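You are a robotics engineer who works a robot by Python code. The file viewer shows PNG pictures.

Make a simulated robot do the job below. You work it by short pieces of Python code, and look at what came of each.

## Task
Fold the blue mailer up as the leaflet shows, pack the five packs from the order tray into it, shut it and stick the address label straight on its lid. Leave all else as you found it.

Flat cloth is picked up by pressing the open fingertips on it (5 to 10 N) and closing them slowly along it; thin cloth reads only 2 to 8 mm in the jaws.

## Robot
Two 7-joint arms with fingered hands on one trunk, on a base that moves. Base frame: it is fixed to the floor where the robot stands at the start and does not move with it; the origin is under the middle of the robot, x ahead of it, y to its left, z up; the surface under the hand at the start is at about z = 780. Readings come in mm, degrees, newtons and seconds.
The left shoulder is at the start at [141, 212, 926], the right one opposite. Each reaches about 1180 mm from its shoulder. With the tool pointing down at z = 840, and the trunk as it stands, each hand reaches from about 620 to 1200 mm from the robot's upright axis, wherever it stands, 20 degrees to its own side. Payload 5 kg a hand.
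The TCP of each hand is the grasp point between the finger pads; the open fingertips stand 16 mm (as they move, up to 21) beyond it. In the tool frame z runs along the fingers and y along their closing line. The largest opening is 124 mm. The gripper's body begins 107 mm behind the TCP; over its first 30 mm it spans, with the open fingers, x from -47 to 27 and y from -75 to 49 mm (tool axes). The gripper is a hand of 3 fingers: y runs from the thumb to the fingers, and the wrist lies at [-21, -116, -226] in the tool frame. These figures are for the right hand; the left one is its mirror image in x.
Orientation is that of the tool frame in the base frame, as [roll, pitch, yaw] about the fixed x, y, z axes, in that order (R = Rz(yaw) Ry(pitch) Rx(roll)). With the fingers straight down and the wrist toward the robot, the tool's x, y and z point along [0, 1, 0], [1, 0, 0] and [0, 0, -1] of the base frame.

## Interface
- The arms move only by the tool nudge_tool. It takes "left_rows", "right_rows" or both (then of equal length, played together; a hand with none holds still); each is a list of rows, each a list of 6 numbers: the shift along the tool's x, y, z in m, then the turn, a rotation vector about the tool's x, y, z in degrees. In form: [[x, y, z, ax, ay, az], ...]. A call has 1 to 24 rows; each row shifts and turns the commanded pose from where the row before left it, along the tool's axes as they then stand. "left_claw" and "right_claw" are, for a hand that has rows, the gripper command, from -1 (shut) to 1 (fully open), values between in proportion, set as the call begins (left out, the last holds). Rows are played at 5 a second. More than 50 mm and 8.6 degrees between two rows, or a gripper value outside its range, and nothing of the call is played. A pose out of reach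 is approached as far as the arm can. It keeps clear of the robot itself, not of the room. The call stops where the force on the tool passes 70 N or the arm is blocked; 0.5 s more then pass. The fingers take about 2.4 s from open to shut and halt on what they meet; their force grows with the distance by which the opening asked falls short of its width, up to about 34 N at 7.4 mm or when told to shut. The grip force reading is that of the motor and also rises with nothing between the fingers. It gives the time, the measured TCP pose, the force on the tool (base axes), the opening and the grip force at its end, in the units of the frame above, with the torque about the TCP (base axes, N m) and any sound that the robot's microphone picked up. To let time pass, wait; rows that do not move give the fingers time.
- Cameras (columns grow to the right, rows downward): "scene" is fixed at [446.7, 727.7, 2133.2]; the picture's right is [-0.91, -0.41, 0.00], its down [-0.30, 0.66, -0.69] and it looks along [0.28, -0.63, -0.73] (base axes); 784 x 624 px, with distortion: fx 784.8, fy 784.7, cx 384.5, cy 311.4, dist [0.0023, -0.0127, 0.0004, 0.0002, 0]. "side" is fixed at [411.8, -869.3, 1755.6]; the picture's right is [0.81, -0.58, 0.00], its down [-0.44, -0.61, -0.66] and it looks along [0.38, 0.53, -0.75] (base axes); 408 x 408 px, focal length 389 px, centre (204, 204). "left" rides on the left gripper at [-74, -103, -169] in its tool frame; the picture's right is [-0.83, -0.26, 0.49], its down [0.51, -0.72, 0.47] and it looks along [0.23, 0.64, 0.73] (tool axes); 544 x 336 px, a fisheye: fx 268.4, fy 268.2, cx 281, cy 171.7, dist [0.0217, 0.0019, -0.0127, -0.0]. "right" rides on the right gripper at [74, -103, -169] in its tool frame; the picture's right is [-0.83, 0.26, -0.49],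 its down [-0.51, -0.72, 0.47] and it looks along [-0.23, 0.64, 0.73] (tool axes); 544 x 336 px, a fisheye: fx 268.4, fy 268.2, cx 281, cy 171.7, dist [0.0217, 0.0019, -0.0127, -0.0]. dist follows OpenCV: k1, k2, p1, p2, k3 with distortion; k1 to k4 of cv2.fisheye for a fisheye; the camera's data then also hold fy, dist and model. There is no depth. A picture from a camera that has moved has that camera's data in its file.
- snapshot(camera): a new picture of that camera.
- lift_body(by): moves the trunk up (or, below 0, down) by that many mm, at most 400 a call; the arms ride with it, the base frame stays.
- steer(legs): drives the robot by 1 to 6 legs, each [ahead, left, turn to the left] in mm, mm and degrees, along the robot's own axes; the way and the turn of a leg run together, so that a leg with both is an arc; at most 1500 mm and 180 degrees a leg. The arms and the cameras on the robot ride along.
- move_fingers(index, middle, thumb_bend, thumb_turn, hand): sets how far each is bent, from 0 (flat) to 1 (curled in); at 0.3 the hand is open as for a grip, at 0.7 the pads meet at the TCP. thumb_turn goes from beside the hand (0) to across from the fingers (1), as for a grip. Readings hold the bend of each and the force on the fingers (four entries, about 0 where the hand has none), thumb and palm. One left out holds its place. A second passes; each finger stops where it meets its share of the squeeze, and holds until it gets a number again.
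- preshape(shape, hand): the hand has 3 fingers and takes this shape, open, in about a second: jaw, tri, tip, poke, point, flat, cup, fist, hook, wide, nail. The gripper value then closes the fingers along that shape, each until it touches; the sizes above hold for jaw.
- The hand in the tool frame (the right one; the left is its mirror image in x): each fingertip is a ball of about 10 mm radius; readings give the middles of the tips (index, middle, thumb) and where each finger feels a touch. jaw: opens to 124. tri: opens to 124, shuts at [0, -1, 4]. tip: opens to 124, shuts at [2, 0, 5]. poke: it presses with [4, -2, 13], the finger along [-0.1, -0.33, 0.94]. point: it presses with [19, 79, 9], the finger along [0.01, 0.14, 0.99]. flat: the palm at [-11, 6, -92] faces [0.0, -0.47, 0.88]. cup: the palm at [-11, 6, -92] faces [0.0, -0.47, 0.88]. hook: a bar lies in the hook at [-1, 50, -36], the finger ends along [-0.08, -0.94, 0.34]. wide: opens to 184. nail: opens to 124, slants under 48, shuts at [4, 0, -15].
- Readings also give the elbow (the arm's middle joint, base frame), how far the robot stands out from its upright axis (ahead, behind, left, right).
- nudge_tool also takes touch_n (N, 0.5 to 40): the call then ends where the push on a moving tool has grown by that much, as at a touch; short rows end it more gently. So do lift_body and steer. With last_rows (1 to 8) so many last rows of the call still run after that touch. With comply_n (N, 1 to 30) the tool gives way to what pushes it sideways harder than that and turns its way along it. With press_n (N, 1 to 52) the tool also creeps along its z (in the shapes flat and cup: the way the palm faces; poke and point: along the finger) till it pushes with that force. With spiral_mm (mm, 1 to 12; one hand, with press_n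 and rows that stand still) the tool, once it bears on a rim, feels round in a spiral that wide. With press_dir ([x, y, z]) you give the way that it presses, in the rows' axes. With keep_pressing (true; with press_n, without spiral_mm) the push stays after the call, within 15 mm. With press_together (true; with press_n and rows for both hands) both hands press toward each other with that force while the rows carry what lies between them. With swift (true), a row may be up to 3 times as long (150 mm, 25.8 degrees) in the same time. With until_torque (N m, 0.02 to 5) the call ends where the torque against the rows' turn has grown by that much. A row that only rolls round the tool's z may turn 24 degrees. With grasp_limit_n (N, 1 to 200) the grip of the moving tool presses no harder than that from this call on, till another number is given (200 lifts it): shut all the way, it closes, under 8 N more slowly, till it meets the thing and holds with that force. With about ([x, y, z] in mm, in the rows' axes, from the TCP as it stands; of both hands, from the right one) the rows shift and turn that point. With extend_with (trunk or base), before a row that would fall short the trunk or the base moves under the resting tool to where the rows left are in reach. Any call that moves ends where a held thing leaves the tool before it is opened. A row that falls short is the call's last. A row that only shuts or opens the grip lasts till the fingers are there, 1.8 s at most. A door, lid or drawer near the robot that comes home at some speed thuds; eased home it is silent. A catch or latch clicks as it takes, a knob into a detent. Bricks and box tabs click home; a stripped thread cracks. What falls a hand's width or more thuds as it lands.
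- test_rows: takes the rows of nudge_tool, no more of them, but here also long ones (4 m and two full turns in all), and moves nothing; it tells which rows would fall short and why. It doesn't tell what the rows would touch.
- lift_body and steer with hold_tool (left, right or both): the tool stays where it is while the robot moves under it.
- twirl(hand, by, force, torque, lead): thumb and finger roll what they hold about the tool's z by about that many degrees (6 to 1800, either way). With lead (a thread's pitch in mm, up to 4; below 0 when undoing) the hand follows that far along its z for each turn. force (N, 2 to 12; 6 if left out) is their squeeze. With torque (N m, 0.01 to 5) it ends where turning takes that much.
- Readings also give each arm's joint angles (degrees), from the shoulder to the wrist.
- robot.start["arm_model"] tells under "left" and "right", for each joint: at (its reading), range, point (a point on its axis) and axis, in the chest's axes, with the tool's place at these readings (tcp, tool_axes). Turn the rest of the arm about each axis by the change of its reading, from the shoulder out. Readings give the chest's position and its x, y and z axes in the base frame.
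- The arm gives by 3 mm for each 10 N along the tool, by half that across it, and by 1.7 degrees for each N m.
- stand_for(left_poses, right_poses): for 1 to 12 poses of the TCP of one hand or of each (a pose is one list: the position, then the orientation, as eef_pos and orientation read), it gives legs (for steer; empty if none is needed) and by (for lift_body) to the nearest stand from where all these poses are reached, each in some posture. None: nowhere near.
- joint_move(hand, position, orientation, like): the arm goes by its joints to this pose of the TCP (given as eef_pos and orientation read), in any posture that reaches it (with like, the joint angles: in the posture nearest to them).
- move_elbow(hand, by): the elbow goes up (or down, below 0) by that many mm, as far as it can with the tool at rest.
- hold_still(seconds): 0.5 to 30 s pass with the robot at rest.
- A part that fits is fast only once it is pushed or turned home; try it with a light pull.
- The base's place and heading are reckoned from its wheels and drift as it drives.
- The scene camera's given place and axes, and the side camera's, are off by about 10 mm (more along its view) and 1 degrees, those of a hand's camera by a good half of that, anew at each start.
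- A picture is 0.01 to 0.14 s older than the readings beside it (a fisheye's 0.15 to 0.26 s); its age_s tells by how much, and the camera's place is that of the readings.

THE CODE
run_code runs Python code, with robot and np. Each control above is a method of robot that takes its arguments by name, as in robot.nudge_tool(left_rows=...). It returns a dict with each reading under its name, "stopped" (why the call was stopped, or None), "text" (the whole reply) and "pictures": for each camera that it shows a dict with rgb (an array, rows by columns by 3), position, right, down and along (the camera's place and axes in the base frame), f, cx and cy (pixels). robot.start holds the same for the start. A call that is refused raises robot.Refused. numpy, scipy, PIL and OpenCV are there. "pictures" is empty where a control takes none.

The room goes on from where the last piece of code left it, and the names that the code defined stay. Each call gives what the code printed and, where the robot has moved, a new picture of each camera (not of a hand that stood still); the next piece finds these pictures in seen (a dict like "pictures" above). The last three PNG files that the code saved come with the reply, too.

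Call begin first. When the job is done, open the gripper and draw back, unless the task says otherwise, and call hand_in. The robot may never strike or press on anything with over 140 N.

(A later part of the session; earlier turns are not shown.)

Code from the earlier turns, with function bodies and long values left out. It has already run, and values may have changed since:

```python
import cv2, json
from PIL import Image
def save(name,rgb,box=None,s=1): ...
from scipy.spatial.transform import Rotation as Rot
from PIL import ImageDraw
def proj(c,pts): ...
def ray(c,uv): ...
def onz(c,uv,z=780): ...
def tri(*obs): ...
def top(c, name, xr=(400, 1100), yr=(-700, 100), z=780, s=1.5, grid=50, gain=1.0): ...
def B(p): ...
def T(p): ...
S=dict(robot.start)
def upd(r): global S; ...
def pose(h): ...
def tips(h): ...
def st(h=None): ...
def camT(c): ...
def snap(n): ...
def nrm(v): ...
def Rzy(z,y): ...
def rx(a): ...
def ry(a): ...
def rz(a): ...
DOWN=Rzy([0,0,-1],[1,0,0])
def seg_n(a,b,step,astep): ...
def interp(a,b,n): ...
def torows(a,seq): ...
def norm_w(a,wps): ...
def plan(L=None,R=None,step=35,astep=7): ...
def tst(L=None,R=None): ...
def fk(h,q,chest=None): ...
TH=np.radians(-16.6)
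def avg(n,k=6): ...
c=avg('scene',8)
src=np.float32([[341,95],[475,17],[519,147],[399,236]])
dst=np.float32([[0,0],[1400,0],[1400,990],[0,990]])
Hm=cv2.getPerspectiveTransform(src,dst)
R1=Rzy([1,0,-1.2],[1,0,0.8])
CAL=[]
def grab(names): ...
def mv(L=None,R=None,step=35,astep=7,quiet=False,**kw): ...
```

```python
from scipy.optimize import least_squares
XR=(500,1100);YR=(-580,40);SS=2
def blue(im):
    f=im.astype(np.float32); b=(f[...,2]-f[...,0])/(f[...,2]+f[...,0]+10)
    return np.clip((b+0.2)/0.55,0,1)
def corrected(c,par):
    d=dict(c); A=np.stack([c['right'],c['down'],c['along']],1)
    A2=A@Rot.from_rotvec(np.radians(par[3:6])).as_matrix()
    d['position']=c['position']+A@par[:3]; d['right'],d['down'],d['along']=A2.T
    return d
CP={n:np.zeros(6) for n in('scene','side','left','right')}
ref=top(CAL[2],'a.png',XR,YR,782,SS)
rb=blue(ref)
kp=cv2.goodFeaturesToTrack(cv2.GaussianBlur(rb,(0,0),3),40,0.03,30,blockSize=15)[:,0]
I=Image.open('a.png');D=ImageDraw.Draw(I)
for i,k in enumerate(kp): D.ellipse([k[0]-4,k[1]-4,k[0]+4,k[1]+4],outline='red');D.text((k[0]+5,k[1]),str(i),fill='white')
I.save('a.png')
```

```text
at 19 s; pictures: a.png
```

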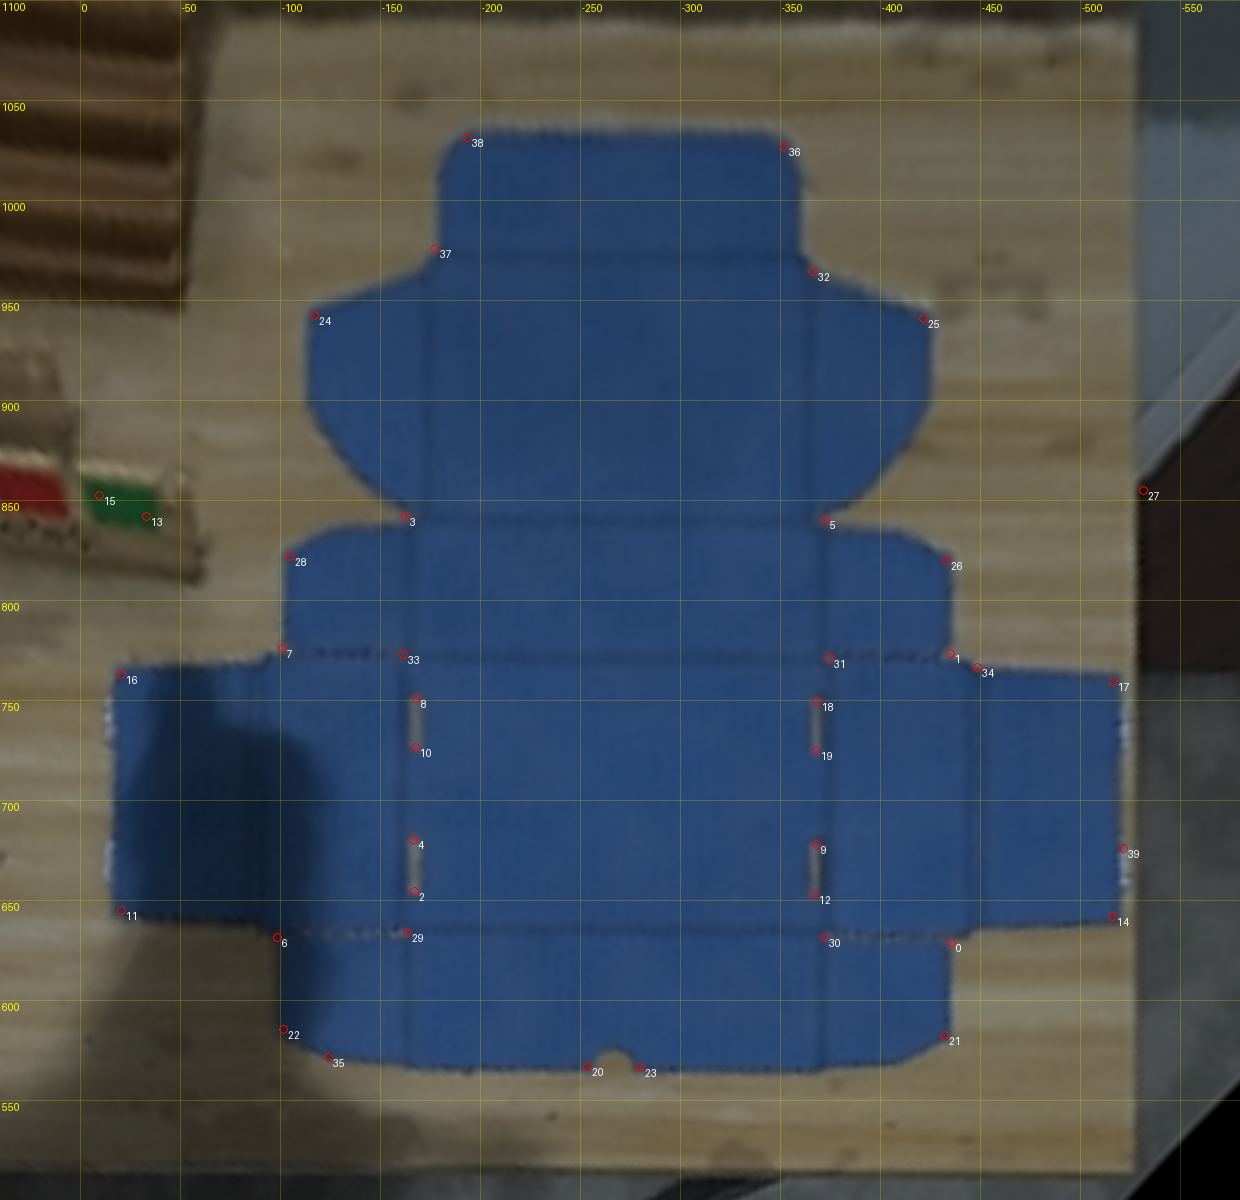

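```python
ids=[0,2,3,5,6,7,1,8,11,12,14,16,17,18,20,21,22,24,25,26,28,32,36,37,38]
KP=kp[ids].astype(int); Z0=782.
def w_of(px): return np.array([XR[1]-px[1]/SS,YR[1]-px[0]/SS])
W0=np.array([w_of(k) for k in KP])
def match(srch):
    obs=[]
    for ci,c in enumerate(CAL):
        cc=corrected(c,CP[c['name']])
        b=blue(top(cc,None,XR,YR,Z0,SS)); pad=100
        bp=cv2.copyMakeBorder(b,pad,pad,pad,pad,cv2.BORDER_REPLICATE); rp=cv2.copyMakeBorder(rb,pad,pad,pad,pad,cv2.BORDER_REPLICATE)
        for ki,k in enumerate(KP):
            h=34;x,y=k+pad
            t=rp[y-h:y+h+1,x-h:x+h+1]; s=bp[y-h-srch:y+h+srch+1,x-h-srch:x+h+srch+1]
            m=cv2.matchTemplate(s,t,cv2.TM_CCOEFF_NORMED); _,mx,_,l=cv2.minMaxLoc(m)
            if mx<0.88 or min(l)==0 or max(l)==2*srch: continue
            f=lambda a,b_,c_: 0.5*(a-c_)/(a-2*b_+c_)
            dx=f(m[l[1],l[0]-1],mx,m[l[1],l[0]+1]);dy=f(m[l[1]-1,l[0]],mx,m[l[1]+1,l[0]])
            w=w_of(k+np.array([l[0]-srch+dx,l[1]-srch+dy]))
            obs.append((ci,ki,proj(cc,[w[0],w[1],Z0])[0]))
    return obs
names=['scene','side','left','right']
def solve(obs):
    def res(x):
        cp={n:x[6*i:6*i+6] for i,n in enumerate(names)}; z=x[24]; W=x[25:].reshape(-1,2); out=[]
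        for ci,c in enumerate(CAL):
            o=[a for a in obs if a[0]==ci]
            if not o: continue
            pts=np.array([[*W[a[1]],z] for a in o])
            out.append(((proj(corrected(c,cp[c['name']]),pts)-np.array([a[2] for a in o]))/0.5).ravel())
        for n in names: out.append(cp[n]/(np.array([10,10,15,1,1,1]) if n in('scene','side') else np.array([5,5,5,.6,.6,.6])))
        return np.concatenate(out)
    x0=np.concatenate([CP[n] for n in names]+[[Z0],W0.ravel()])
    s=least_squares(res,x0,loss='soft_l1'); return s
for it in range(2):
    obs=match(36 if it==0 else 20); s=solve(obs)
    for i,n in enumerate(names): CP[n]=s.x[6*i:6*i+6]
    Z0=s.x[24]; print(len(obs),[sum(o[0]==i for o in obs) for i in range(len(CAL))],np.sqrt(np.mean(s.fun**2))*0.5,Z0); print({n:np.round(CP[n],2).tolist() for n in names})
    rb=blue(top(corrected(CAL[2],CP['left']),None,XR,YR,Z0,SS))
top(corrected(CAL[6],CP['left']),'a.png',XR,YR,Z0,2.5,gain=1.5)
top(corrected(CAL[7],CP['right']),'b.png',XR,YR,Z0,2.5,gain=1.5)
```

```text
262 [23, 24, 25, 25, 25, 23, 21, 21, 20, 19, 18, 18] 0.5900649663699656 780.02345617019
{'scene': [0.15, -2.96, -16.01, 0.2, 0.3, 0.34], 'side': [-4.94, -1.93, -0.78, -0.37, 0.42, 0.36], 'left': [0.78, -1.14, -5.61, 0.57, -0.26, -0.1], 'right': [-2.58, -2.43, 2.87, -0.64, 0.21, 0.26]}
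263 [23, 23, 25, 25, 25, 25, 21, 23, 18, 20, 18, 17] 0.41329977915140487 779.9694670793677
{'scene': [-1.24, -0.96, -14.0, 0.26, 0.35, 0.32], 'side': [-6.16, -0.06, 0.98, -0.29, 0.48, 0.34], 'left': [0.88, -1.18, -5.3, 0.59, -0.25, -0.11], 'right': [-2.73, -2.52, 3.32, -0.64, 0.23, 0.25]}
at 19 s; pictures: a.png, b.png
```

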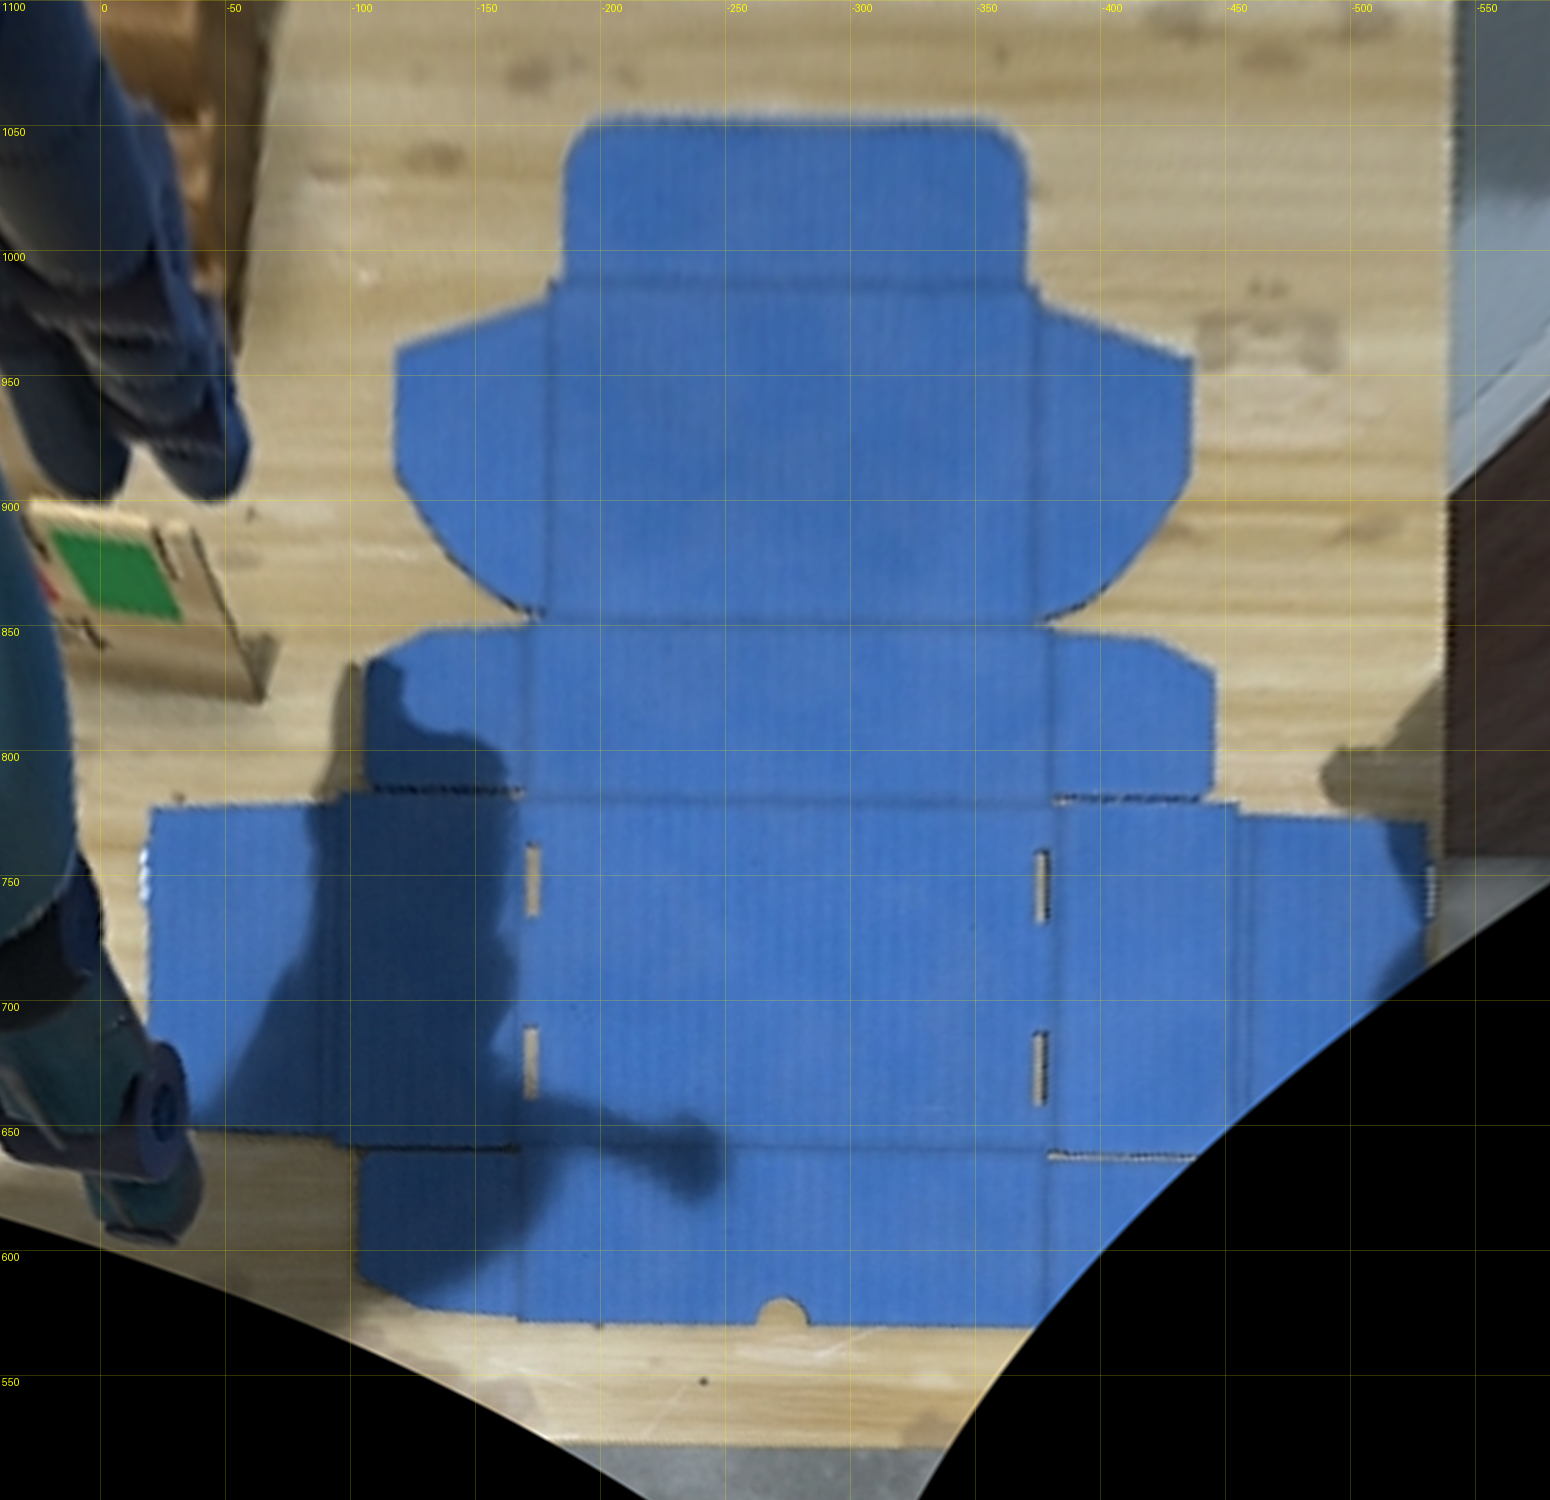

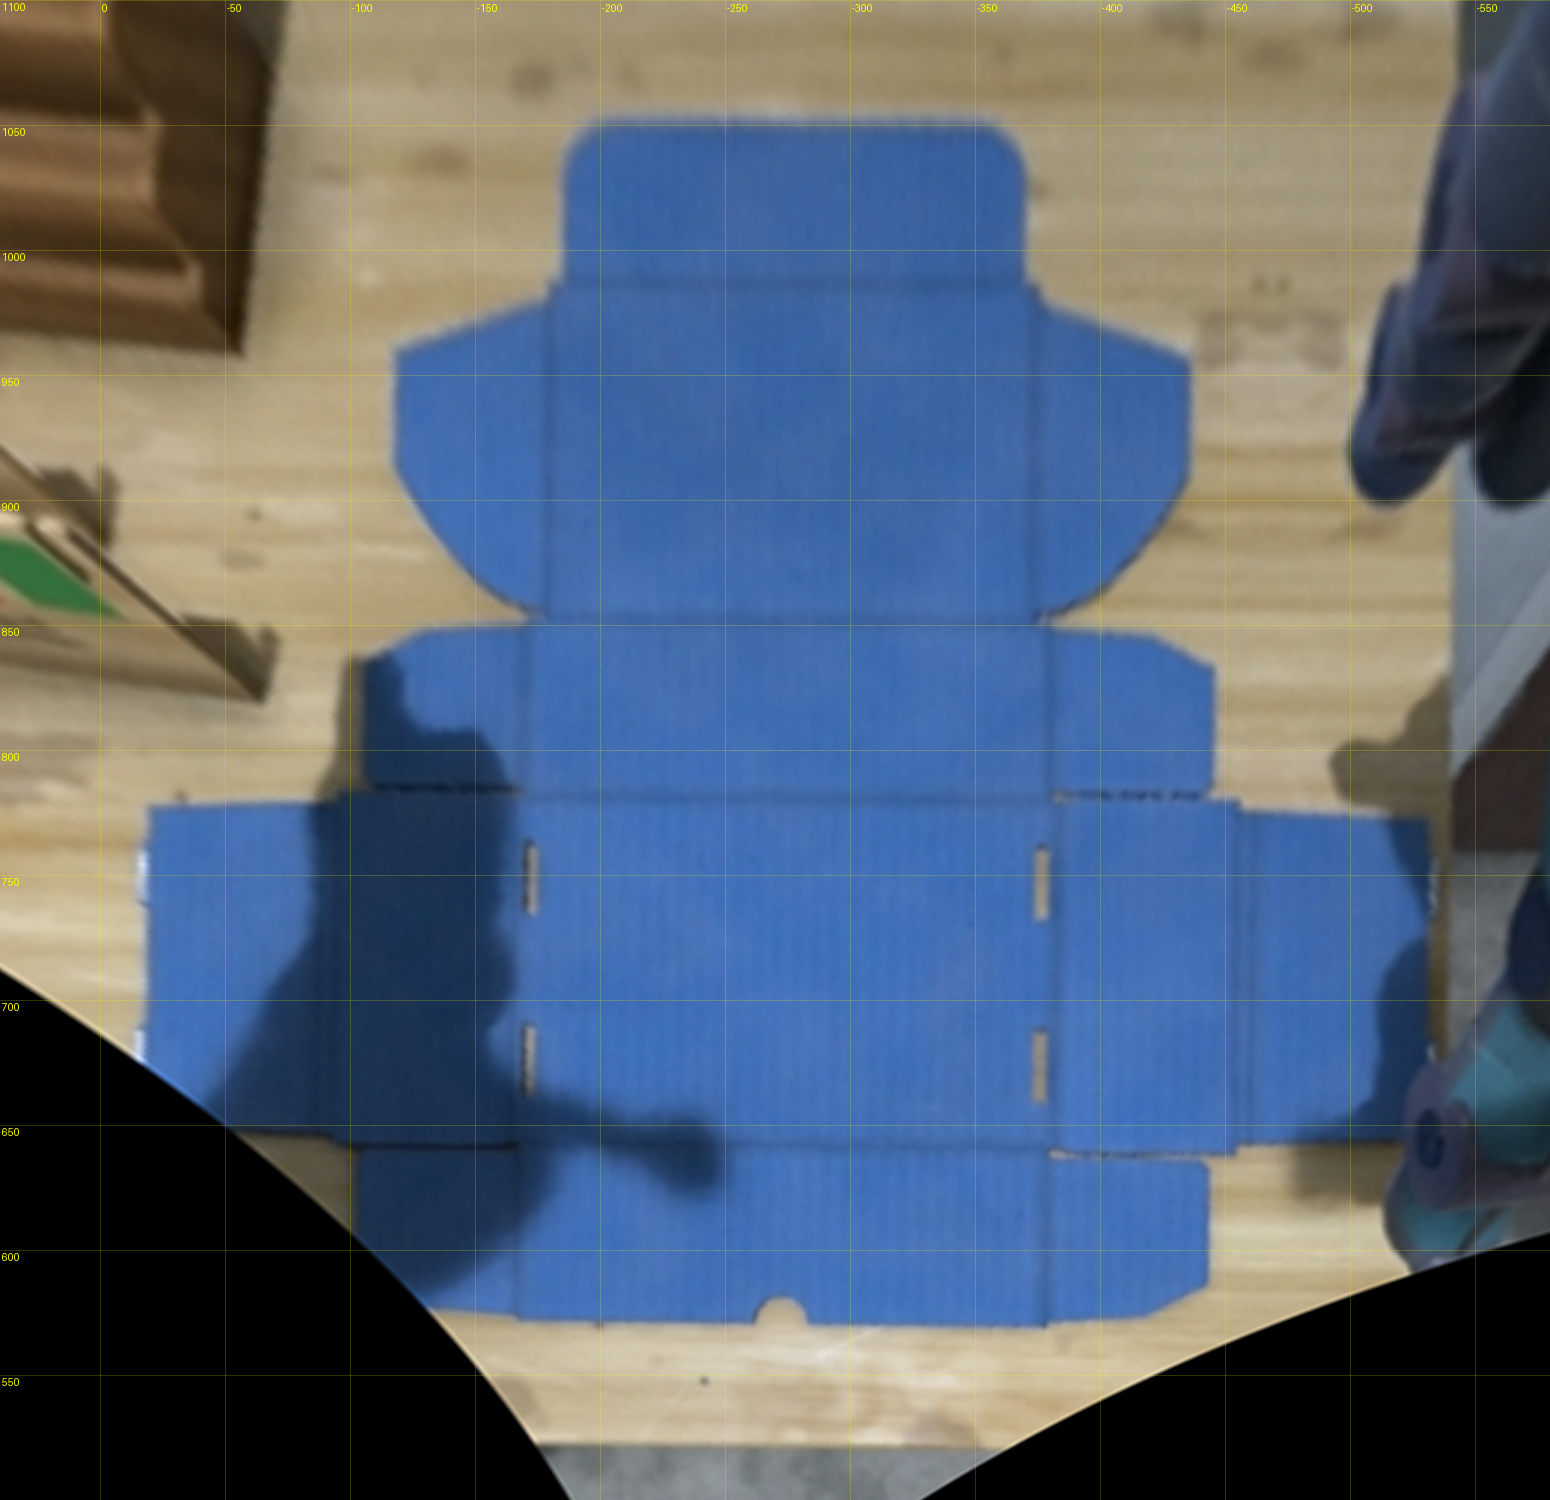

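```python
def cam(n,k=1):
    c=avg(n,k) if k>1 else snap(n)
    return corrected(c,CP[n])
def claw(h,v,n=3,**kw):
    return upd(robot.nudge_tool(**{h+'_rows':[[0]*6]*n,h+'_claw':v},**kw))
def shape(h,s): return upd(robot.preshape(shape=s,hand=h))
def fing(h,**kw): return upd(robot.move_fingers(hand=h,**kw))
mv(L=[([640,-40,900],rz(-35)@ry(-25)@DOWN)],R=[([690,-290,900],DOWN)])
ims=[]
def shot(lbl):
    robot.hold_still(seconds=0.5)
    c=cam('left'); c2=cam('right'); 
    print(lbl,S['right_width'],S['right_bend'],S['right_fingertips'])
    ims.append((lbl,c,c2))
shape('right','nail'); shot('nail open')
for v in(-0.25,-0.6,-1):
    claw('right',v,8); shot('nail %.2f'%v)
for s_ in('poke','point','flat','hook','fist','tip'):
    shape('right',s_); shot(s_)
def sheet(name,arrs,cols,s=1):
    h=max(a.shape[0] for a in arrs);w=max(a.shape[1] for a in arrs);rows=int(np.ceil(len(arrs)/cols))
    o=np.zeros((rows*h,cols*w,3),np.uint8)
    for i,a in enumerate(arrs): o[i//cols*h:i//cols*h+a.shape[0],i%cols*w:i%cols*w+a.shape[1]]=a
    save(name,o,None,s)
sheet('a.png',[i[1]['rgb'][:,250:] for i in ims],5,1.2)
sheet('b.png',[i[2]['rgb'][:,150:] for i in ims],4,1)
```

```text
left p [639.2 -38.2 900.1] y [0.74, -0.52, 0.43] z [0.35, -0.24, -0.9] F [-0.5 -0.5  0.2] w 123.9 g 0.0 elb [ 126.  345. 1079.] q [87.0, 69.0, -65.0, 112.0, 66.0, -26.0, 12.0]
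right p [ 689.  -287.7  898.4] y [1.0, -0.0, -0.01] z [-0.01, 0.0, -1.0] F [-0.5  1.2  0.3] w 123.7 g 0.0 elb [ 387. -706. 1073.] q [106.0, 29.0, -77.0, 100.0, -136.0, 84.0, -111.0]
nail open 116.4 [0.31, 0.9, 0.3, 0.97] [[0.0, 71.0, 3.1], [-13.7, -3.4, -51.2], [0.0, -71.8, 1.4]]
nail -0.25 48.0 [0.64, 0.93, 0.45, 1.0] [[3.3, 33.2, -14.9], [-13.0, -3.7, -57.3], [2.3, -34.8, -16.6]]
nail -0.60 24.6 [0.72, 0.93, 0.5, 1.0] [[5.5, 21.8, -14.2], [-13.0, -3.7, -57.3], [3.5, -23.4, -16.8]]
nail -1.00 0.0 [0.76, 1.0, 0.55, 1.0] [[7.5, 5.8, -14.3], [-13.0, -2.9, -71.3], [2.3, -8.3, -17.8]]
poke 0.0 [0.67, 0.9, 1.0, 0.91] [[3.9, 6.2, 5.7], [-12.9, -4.4, -50.8], [16.0, -2.3, -44.0]]
point 0.0 [0.27, 0.96, 0.98, 0.62] [[18.9, 79.1, -1.0], [-14.0, -10.0, -62.3], [25.2, 41.3, -34.4]]
flat 119.1 [0.01, 0.05, 0.33, 0.22] [[16.3, 117.6, -29.7], [-15.1, 122.7, -14.2], [52.0, 67.9, -57.2]]
hook 40.0 [0.55, 0.49, 0.76, 0.15] [[11.4, 44.5, -18.3], [-14.5, 50.4, -11.9], [61.0, 61.1, -52.8]]
fist 0.1 [0.99, 0.96, 0.88, 0.64] [[9.8, -5.5, -68.1], [-13.4, -8.9, -62.3], [27.2, 25.1, -24.6]]
tip 109.9 [0.33, 0.93, 0.34, 0.97] [[3.0, 67.8, 3.7], [-13.5, -5.5, -57.8], [4.8, -66.0, 3.8]]
at 44 s; pictures: scene, right, left, side, a.png, b.png
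```

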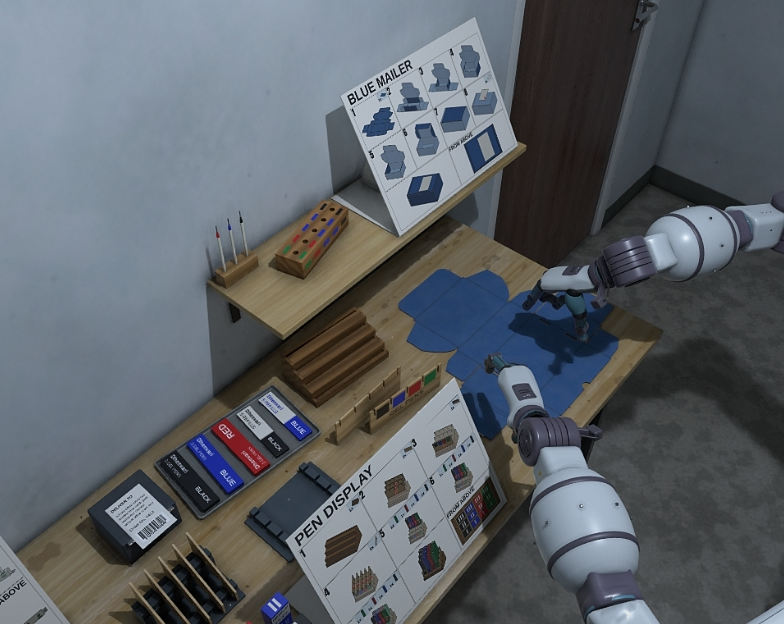

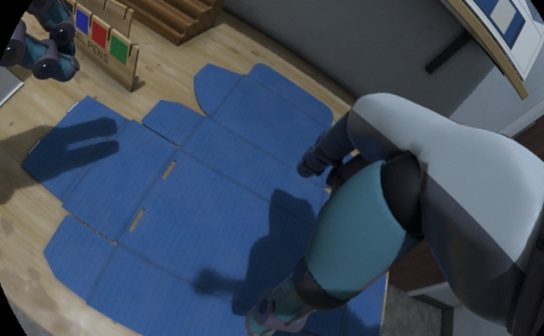

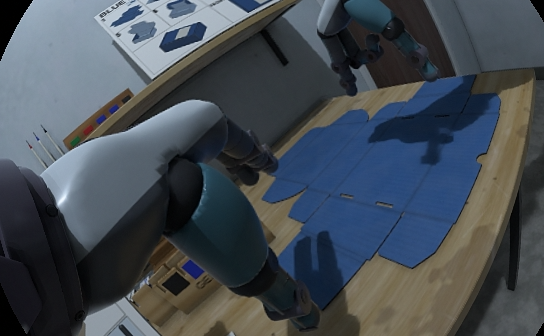

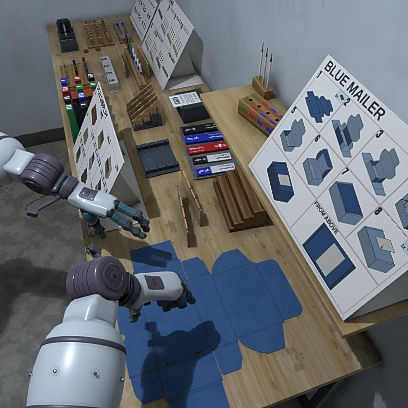

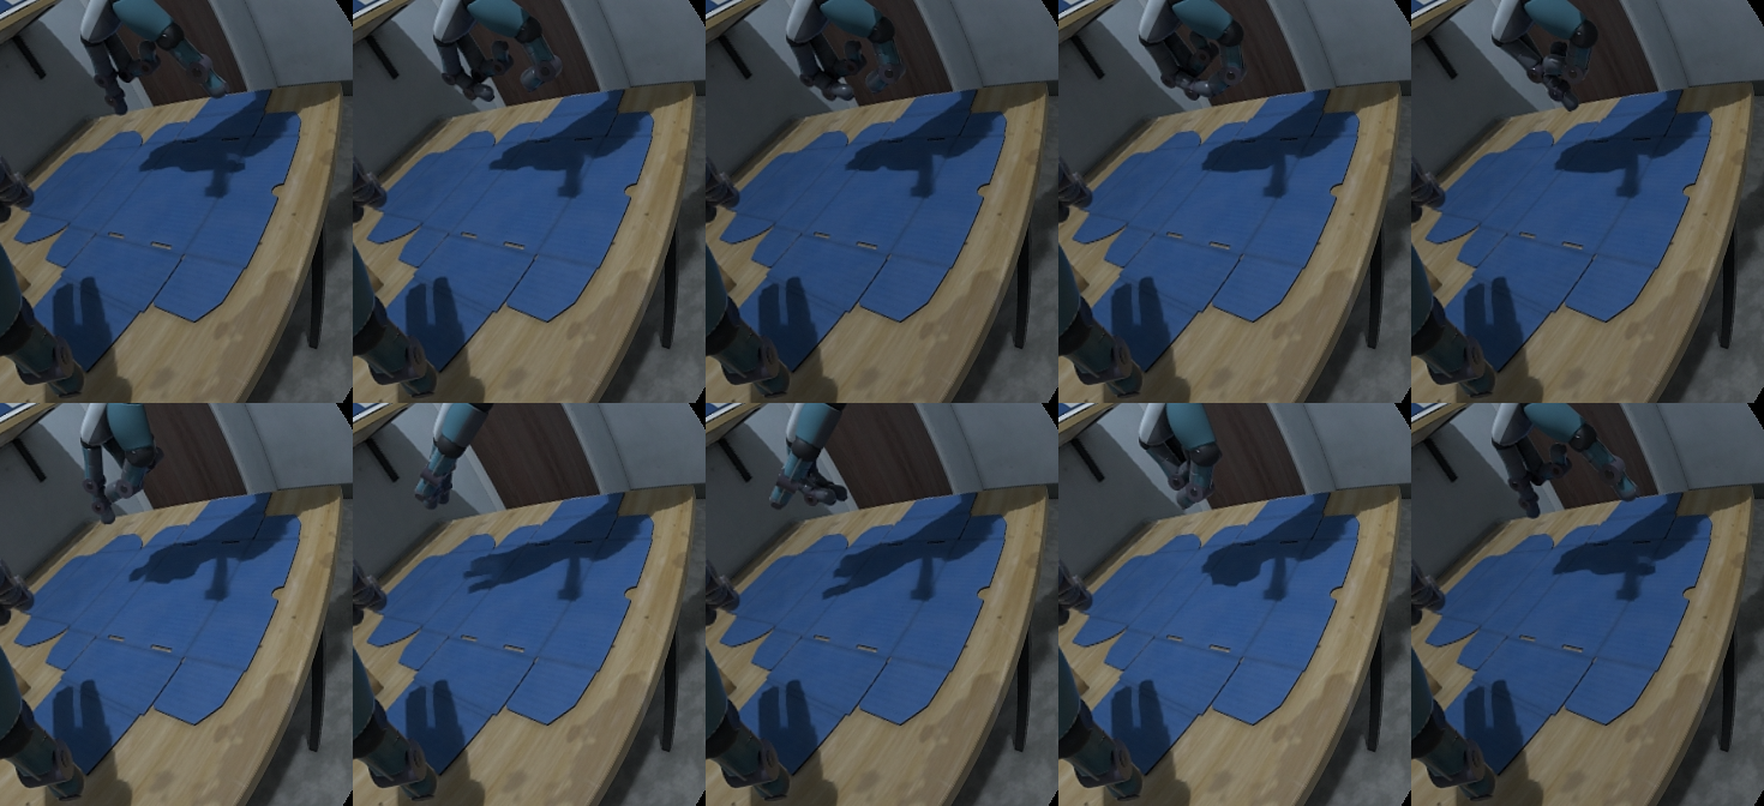

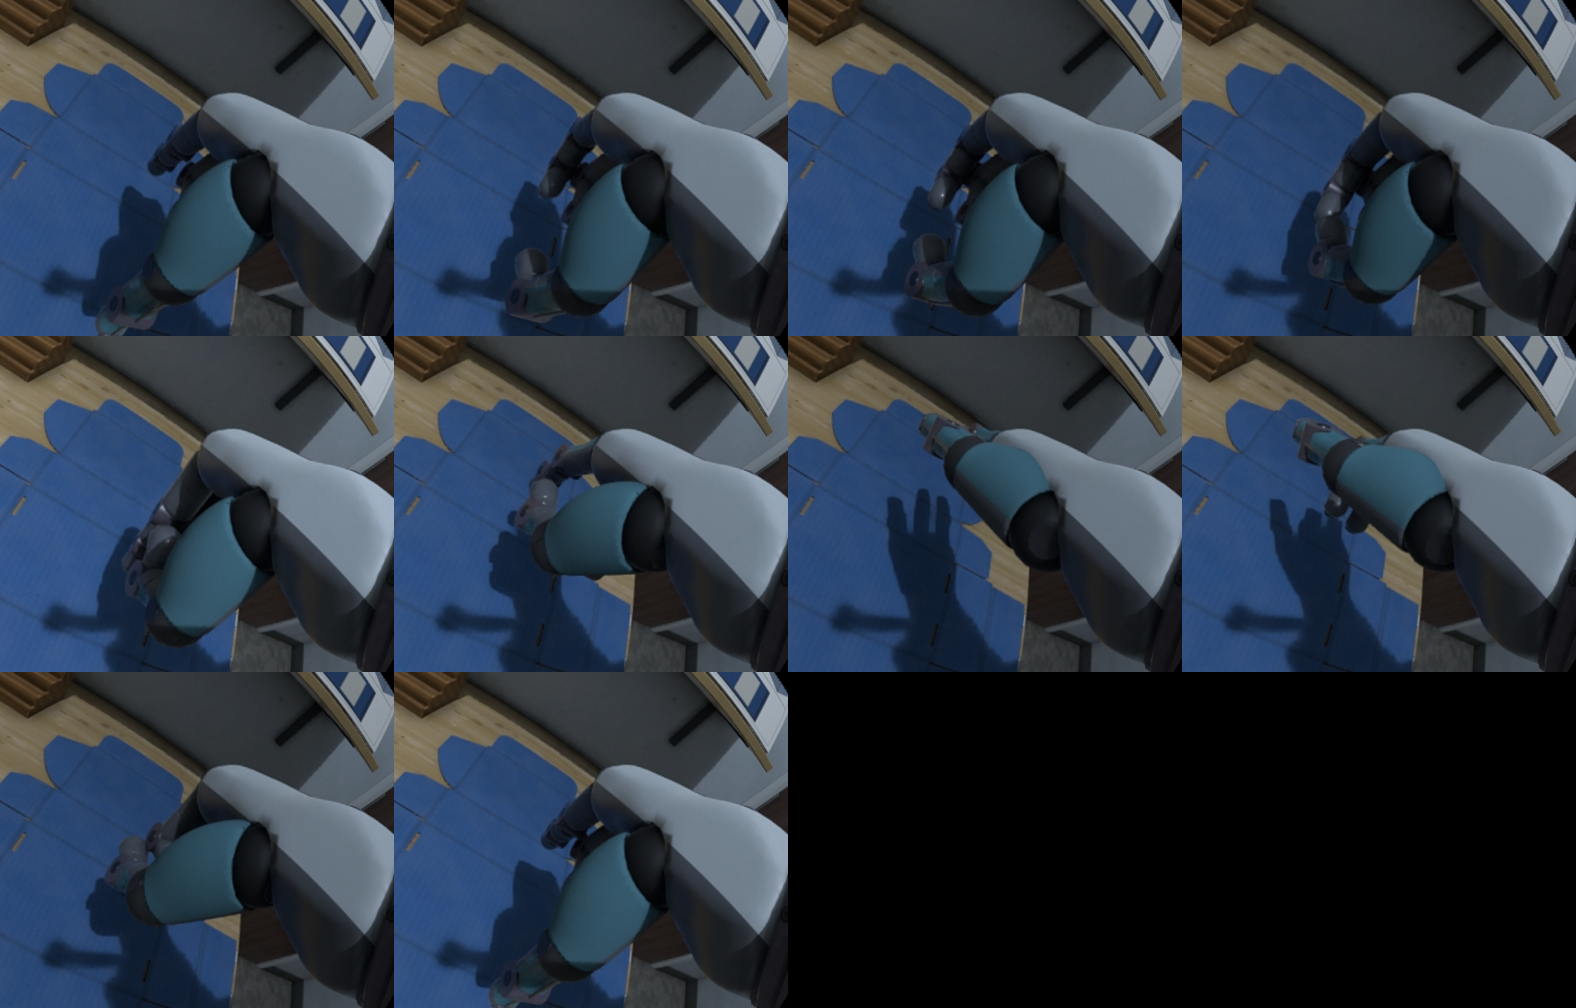

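```python
def tipoff(h,i): return np.array(S[h+'_fingertips'][i],float)
def at(h,i,p,R):  # pose that puts fingertip i's middle at p
    return (np.array(p,float)-R@tipoff(h,i),R)
def tp(h,i=0): return tips(h)[i]
def F(h): return T(S[h+'_contact_force'])
def touch(h,d,n=2.0,step=3,**kw):
    p,R_=pose(h); k='L' if h=='left' else 'R'
    return mv(**{k:[p+np.array(d,float)]},step=step,touch_n=n,quiet=True,**kw)
def hold(h,n=8):
    p,R_=pose(h)
    r=upd(robot.nudge_tool(**{h+'_rows':[[0]*6]*4},press_n=n,press_dir=[float(x) for x in R_.T@np.array([0,0,-1.])],keep_pressing=True)); return r
mv(L=[([660,-100,920],rz(-55)@ry(-20)@DOWN)],R=[([585,-350,900],ry(-5)@DOWN)])
shape('left','poke'); shape('right','nail'); claw('right',-0.35,8)
print(S['left_fingertips'],S['right_fingertips'])
RH=rz(-55)@ry(-20)@DOWN
mv(L=[at('left',0,[720,-235,850],RH),at('left',0,[720,-235,805],RH)],R=[at('right',2,[545,-340,850],ry(-5)@DOWN),at('right',2,[545,-340,810],ry(-5)@DOWN)])
r=touch('left',[0,0,-25]); print(tp('left'),F('left'))
r=hold('left',8); print(r['text'])
r=touch('right',[0,0,-30],1.5); print(tips('right'),F('right'))
```

```text
left p [ 660.1 -100.9  921. ] y [0.54, -0.77, 0.34] z [0.19, -0.28, -0.94] F [-1.   0.2 -0.2] w 123.9 g 0.2 elb [ 204.  307. 1074.] q [96.0, 59.0, -67.0, 101.0, 101.0, -40.0, -28.0]
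right p [ 585.5 -352.   901.2] y [1.0, 0.0, 0.09] z [0.09, -0.0, -1.0] F [0.6 0.2 0.9] w 115.1 g 0.1 elb [ 332. -796. 1068.] q [103.0, 41.0, -78.0, 122.0, -143.0, 88.0, -103.0]
[[-5.6, 1.6, 4.6], [13.0, -3.8, -56.8], [-9.3, -3.9, -50.2]] [[4.4, 30.2, -15.2], [-13.2, -4.3, -55.9], [2.6, -31.1, -15.4]]
left p [ 722.7 -226.9  807.1] y [0.54, -0.77, 0.34] z [0.19, -0.28, -0.94] F [-0.5  0.   0.1] w 0.0 g 0.0 elb [ 291.  213. 1013.] q [94.0, 43.0, -73.0, 89.0, 90.0, -32.0, -23.0]
right p [ 577.4 -341.1  798.2] y [1.0, -0.0, 0.09] z [0.09, 0.0, -1.0] F [ 0.1 -0.1  0. ] w 39.2 g 0.0 elb [ 322. -789. 1017.] q [96.0, 40.0, -83.0, 119.0, -153.0, 83.0, -99.0]
  >> ["stopped in row 7 (left hand): the force on the tool changed by as much as was asked; the commanded pose now lies on the row's line, as far along as the tool got"]
[ 719.9 -234.2  791.5] [ 0.4 -1.1  0.8]
clock: 59.1
left_eef_pos: [627.6, -425.2, 795.4]
left_orientation: [159.7, 0.1, 18.3]
left_contact_force: [-0.2, -0.2, 7.1]
left_mean force: [-0.13, -0.39, 6.32]
left_still pressing with: 8
left_torque: [-0.15, 0.05, 0.02]
left_width: 0.0
left_grip_force: 0.0
left_shape: poke
left_bend: [0.71, 0.93, 1.0, 1.0]
left_finger forces: [7.3, 0.1, 0.0, 0.0, 0.0, 0.0]
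left_fingertips: [[-3.9, 2.7, 4.1], [13.0, -3.8, -56.8], [-9.3, -3.9, -50.2]]
left_touch: [[-7.4, 6.8, 14.4], -, -]
left_joint angles: [92.6, 42.2, -72.9, 88.1, 90.3, -31.4, -25.0]
left_elbow: [334.1, 121.5, 1003.6]
right_eef_pos: [455.5, -491.8, 797.0]
right_orientation: [174.9, -0.2, 73.2]
right_contact_force: [0.3, 0.4, 0.2]
right_mean force: [0.03, 0.22, 0.01]
right_torque: [0.0, -0.01, -0.03]
right_width: 39.2
right_grip_force: 0.1
right_shape: nail
right_bend: [0.68, 0.93, 0.5, 1.0]
right_finger forces: [0.0, 0.0, 0.0, 0.0, 0.1, 0.0]
right_fingertips: [[4.4, 30.2, -15.2], [-13.2, -4.3, -55.9], [2.6, -31.1, -15.4]]
right_joint angles: [96.0, 40.1, -82.8, 119.0, -152.7, 83.0, -99.2]
right_elbow: [82.9, -848.0, 1016.6]
left joints allow a turn about the tool's z of: [150.0, 0.0]
trunk travel left (down, up): [-372.0, 191.0]
robot x, y, heading: [-204.0, -257.0, -15.7]
stands out: [894.0, 280.0, 599.0, 572.0]
chest position: [-143.9, -273.3, 1189.0]
chest axes: [[0.8225, -0.2307, -0.5199], [0.2702, 0.9628, 0.0001], [0.5006, -0.1406, 0.8542]]
  >> ["stopped in row 9 (right hand): the force on the tool changed by as much as was asked; the commanded pose now lies on the row's line, as far along as the tool got"]
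[[ 605.5 -337.7  796.3]
 [ 567.4 -355.2  833.8]
 [ 544.1 -338.7  792.9]] [0.2 0.8 0.8]
at 61 s; pictures: scene, right, left, side
```

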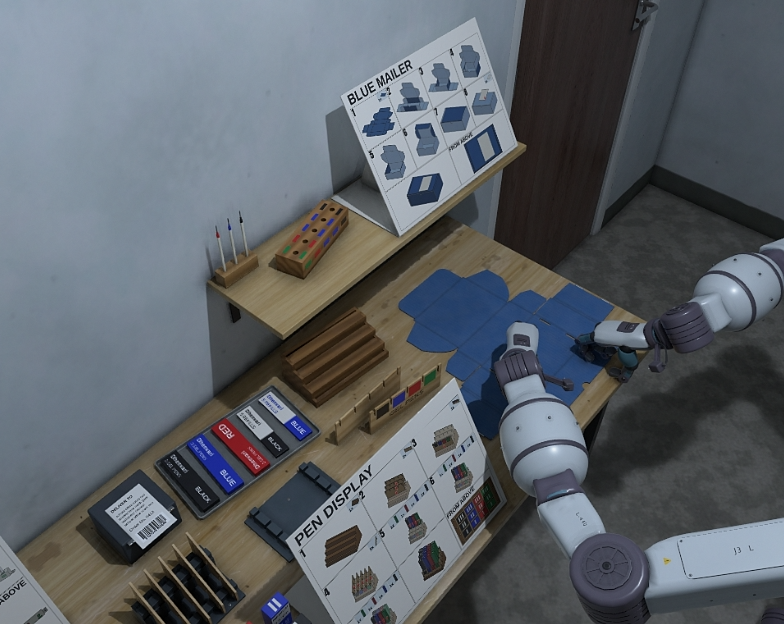

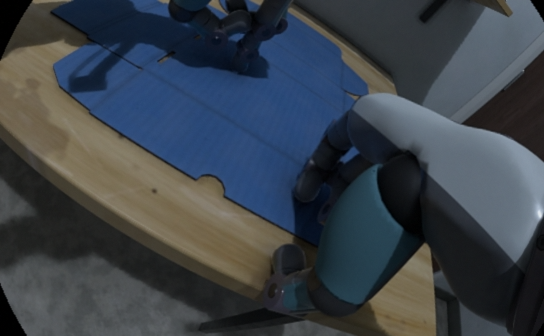

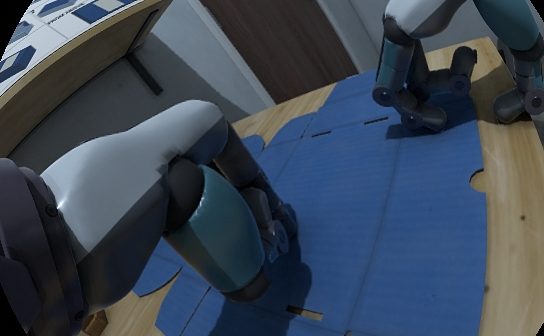

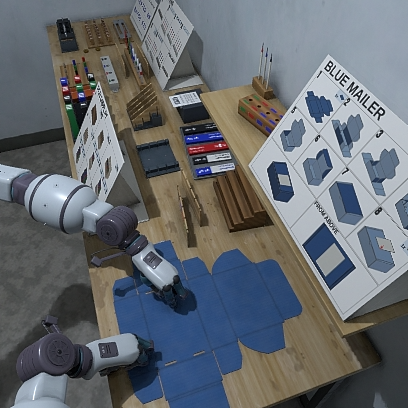

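```python
print(S.get('right_touch'),S['right_finger forces'])
c=cam('left',3); save('a.png',np.clip(c['rgb']*1.8,0,255).astype(np.uint8),(360,0,544,200),6)
R_=pose('right')[1]
r=upd(robot.nudge_tool(right_rows=[[0]*6]*3,press_n=2)); print(tips('right'),F('right'),r.get('right_touch'),r['right_finger forces'])
```

```text
None [0.1, 0.0, 0.0, 0.1, 0.2, 0.0]
[[ 605.8 -337.6  795.9]
 [ 567.8 -355.2  833.4]
 [ 545.1 -340.   793. ]] [-0.2 -0.4  2.4] [[8.2, 24.9, -3.7], None, [2.2, -31.7, -5.5]] [0.4, 0.0, 0.1, 0.0, 2.5, 0.0]
at 62 s; pictures: scene, side, a.png
```

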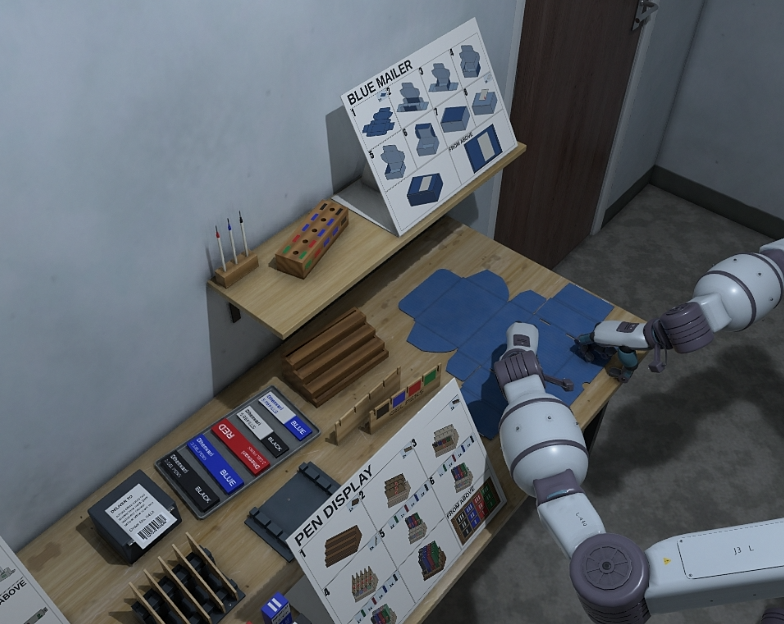

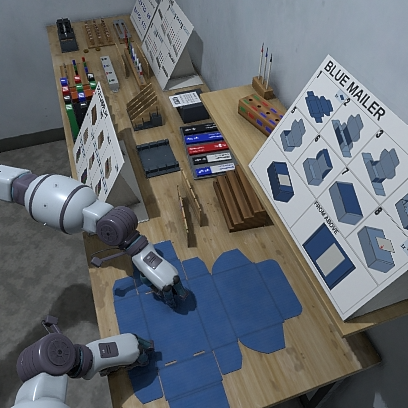

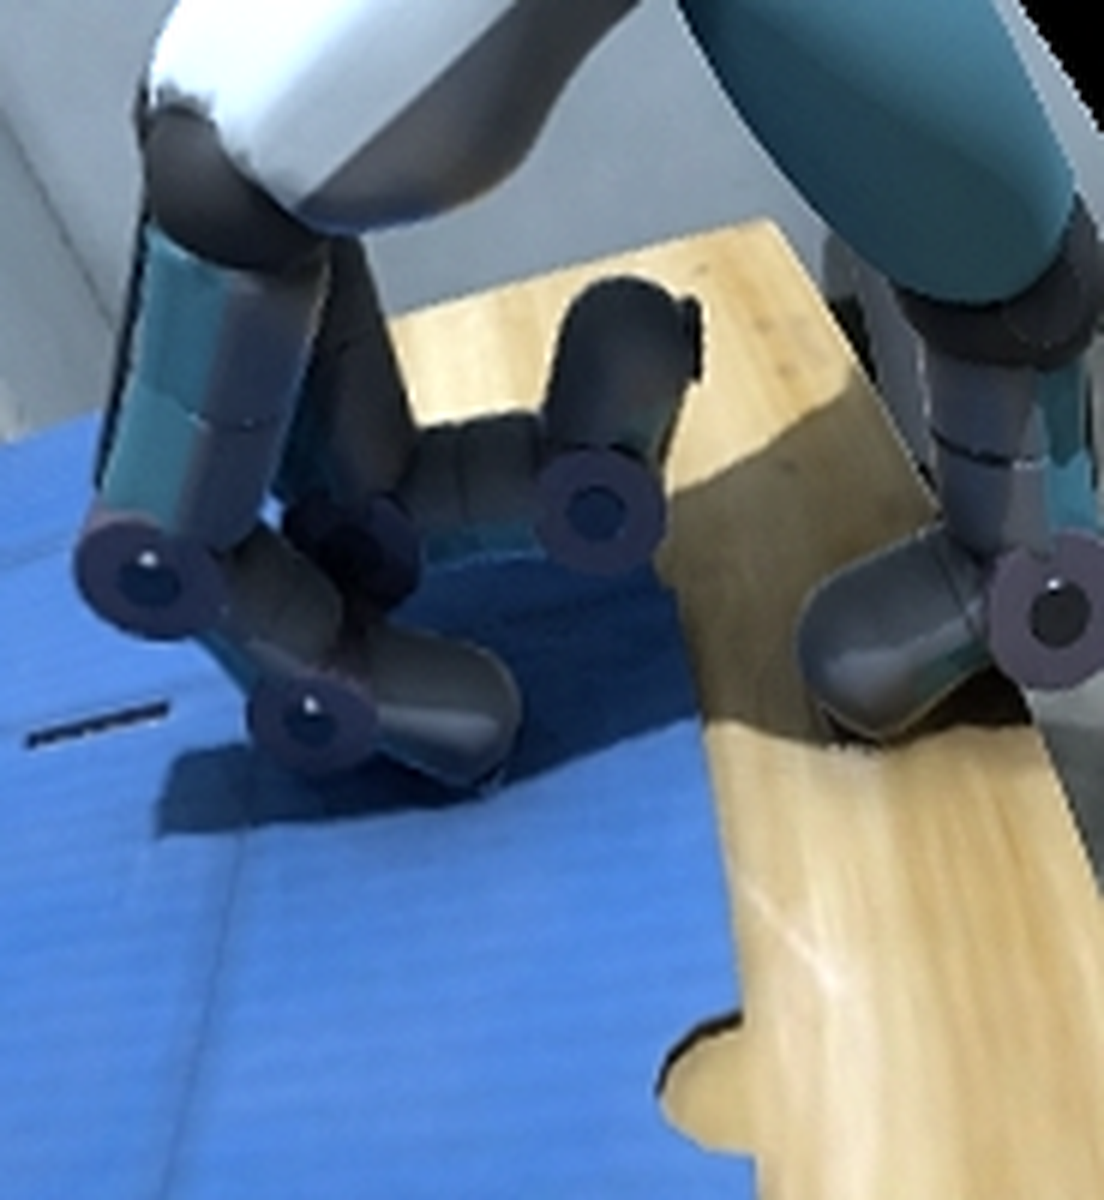

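```python
def tch(h):
    t=S.get(h+'_touch'); 
    if not t: return None
    p,R_=pose(h); return [None if a is None else (p+R_@np.array(a)).round(1).tolist() for a in t]
_upd=upd
def upd(r):
    for h in('left','right'):
        if h+'_eef_pos' in r: S.pop(h+'_touch',None); S.pop(h+'_mean force',None)
    return _upd(r)
R2=ry(-13)@DOWN
mv(R=[at('right',2,[552,-340,799],R2)],step=5,astep=2,quiet=True)
touch('right',[0,0,-12],1.0,step=2); 
r=upd(robot.nudge_tool(right_rows=[[0]*6]*3,press_n=1.5,press_dir=list(R2.T@np.array([0,0,-1.])))); print(tips('right')[2],F('right'),tch('right'))
for i in range(8):
    d=R2.T@np.array([2.5,0,0])/1000
    r=upd(robot.nudge_tool(right_rows=[list(d/2)+[0,0,0]]*2+[[0]*6]*2)); print(tips('right')[2],T(r['right_mean force']),tch('right'),r['right_finger forces'])
    if abs(T(r['right_mean force'])[0])>5: break
c=cam('left',3); save('a.png',np.clip(c['rgb']*1.8,0,255).astype(np.uint8),(360,0,544,200),6)
```

```text
>> ["stopped in row 4 (right hand): the force on the tool changed by as much as was asked; the commanded pose now lies on the row's line, as far along as the tool got"]
[ 553.7 -338.5  790.8] [ 0.2 -0.4  0.2] [None, None, [526.6, -340.6, 781.1]]
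[ 555.2 -337.9  791.7] [-0.1 -0.1  1.3] [None, None, [528.5, -341.2, 780.0]] [0.0, 0.1, 0.0, 0.0, 1.8, 0.0]
[ 556.  -337.4  790.5] [-0.8 -0.1  2.6] [None, None, [556.3, -337.4, 780.3]] [0.0, 0.0, 0.1, 0.0, 2.6, 0.0]
[ 559.6 -339.5  791.3] [-0.5  0.1  1.3] [None, None, [533.9, -342.2, 781.6]] [0.0, 0.1, 0.0, 0.1, 1.5, 0.0]
[ 562.  -337.8  791. ] [-1.4 -0.   2.9] [None, None, [563.2, -338.9, 779.9]] [0.1, 0.1, 0.1, 0.0, 3.0, 0.0]
[ 562.7 -337.7  790.6] [-3.5 -0.3  3.1] [None, None, [568.2, -340.8, 780.7]] [0.1, 0.1, 0.0, 0.0, 5.8, 0.0]
[ 566.5 -339.5  790.4] [-5.5 -0.2  4.2] [None, None, [572.2, -342.4, 780.9]] [0.1, 0.1, 0.0, 0.1, 6.7, 0.1]
at 74 s; pictures: scene, right, side, a.png
```

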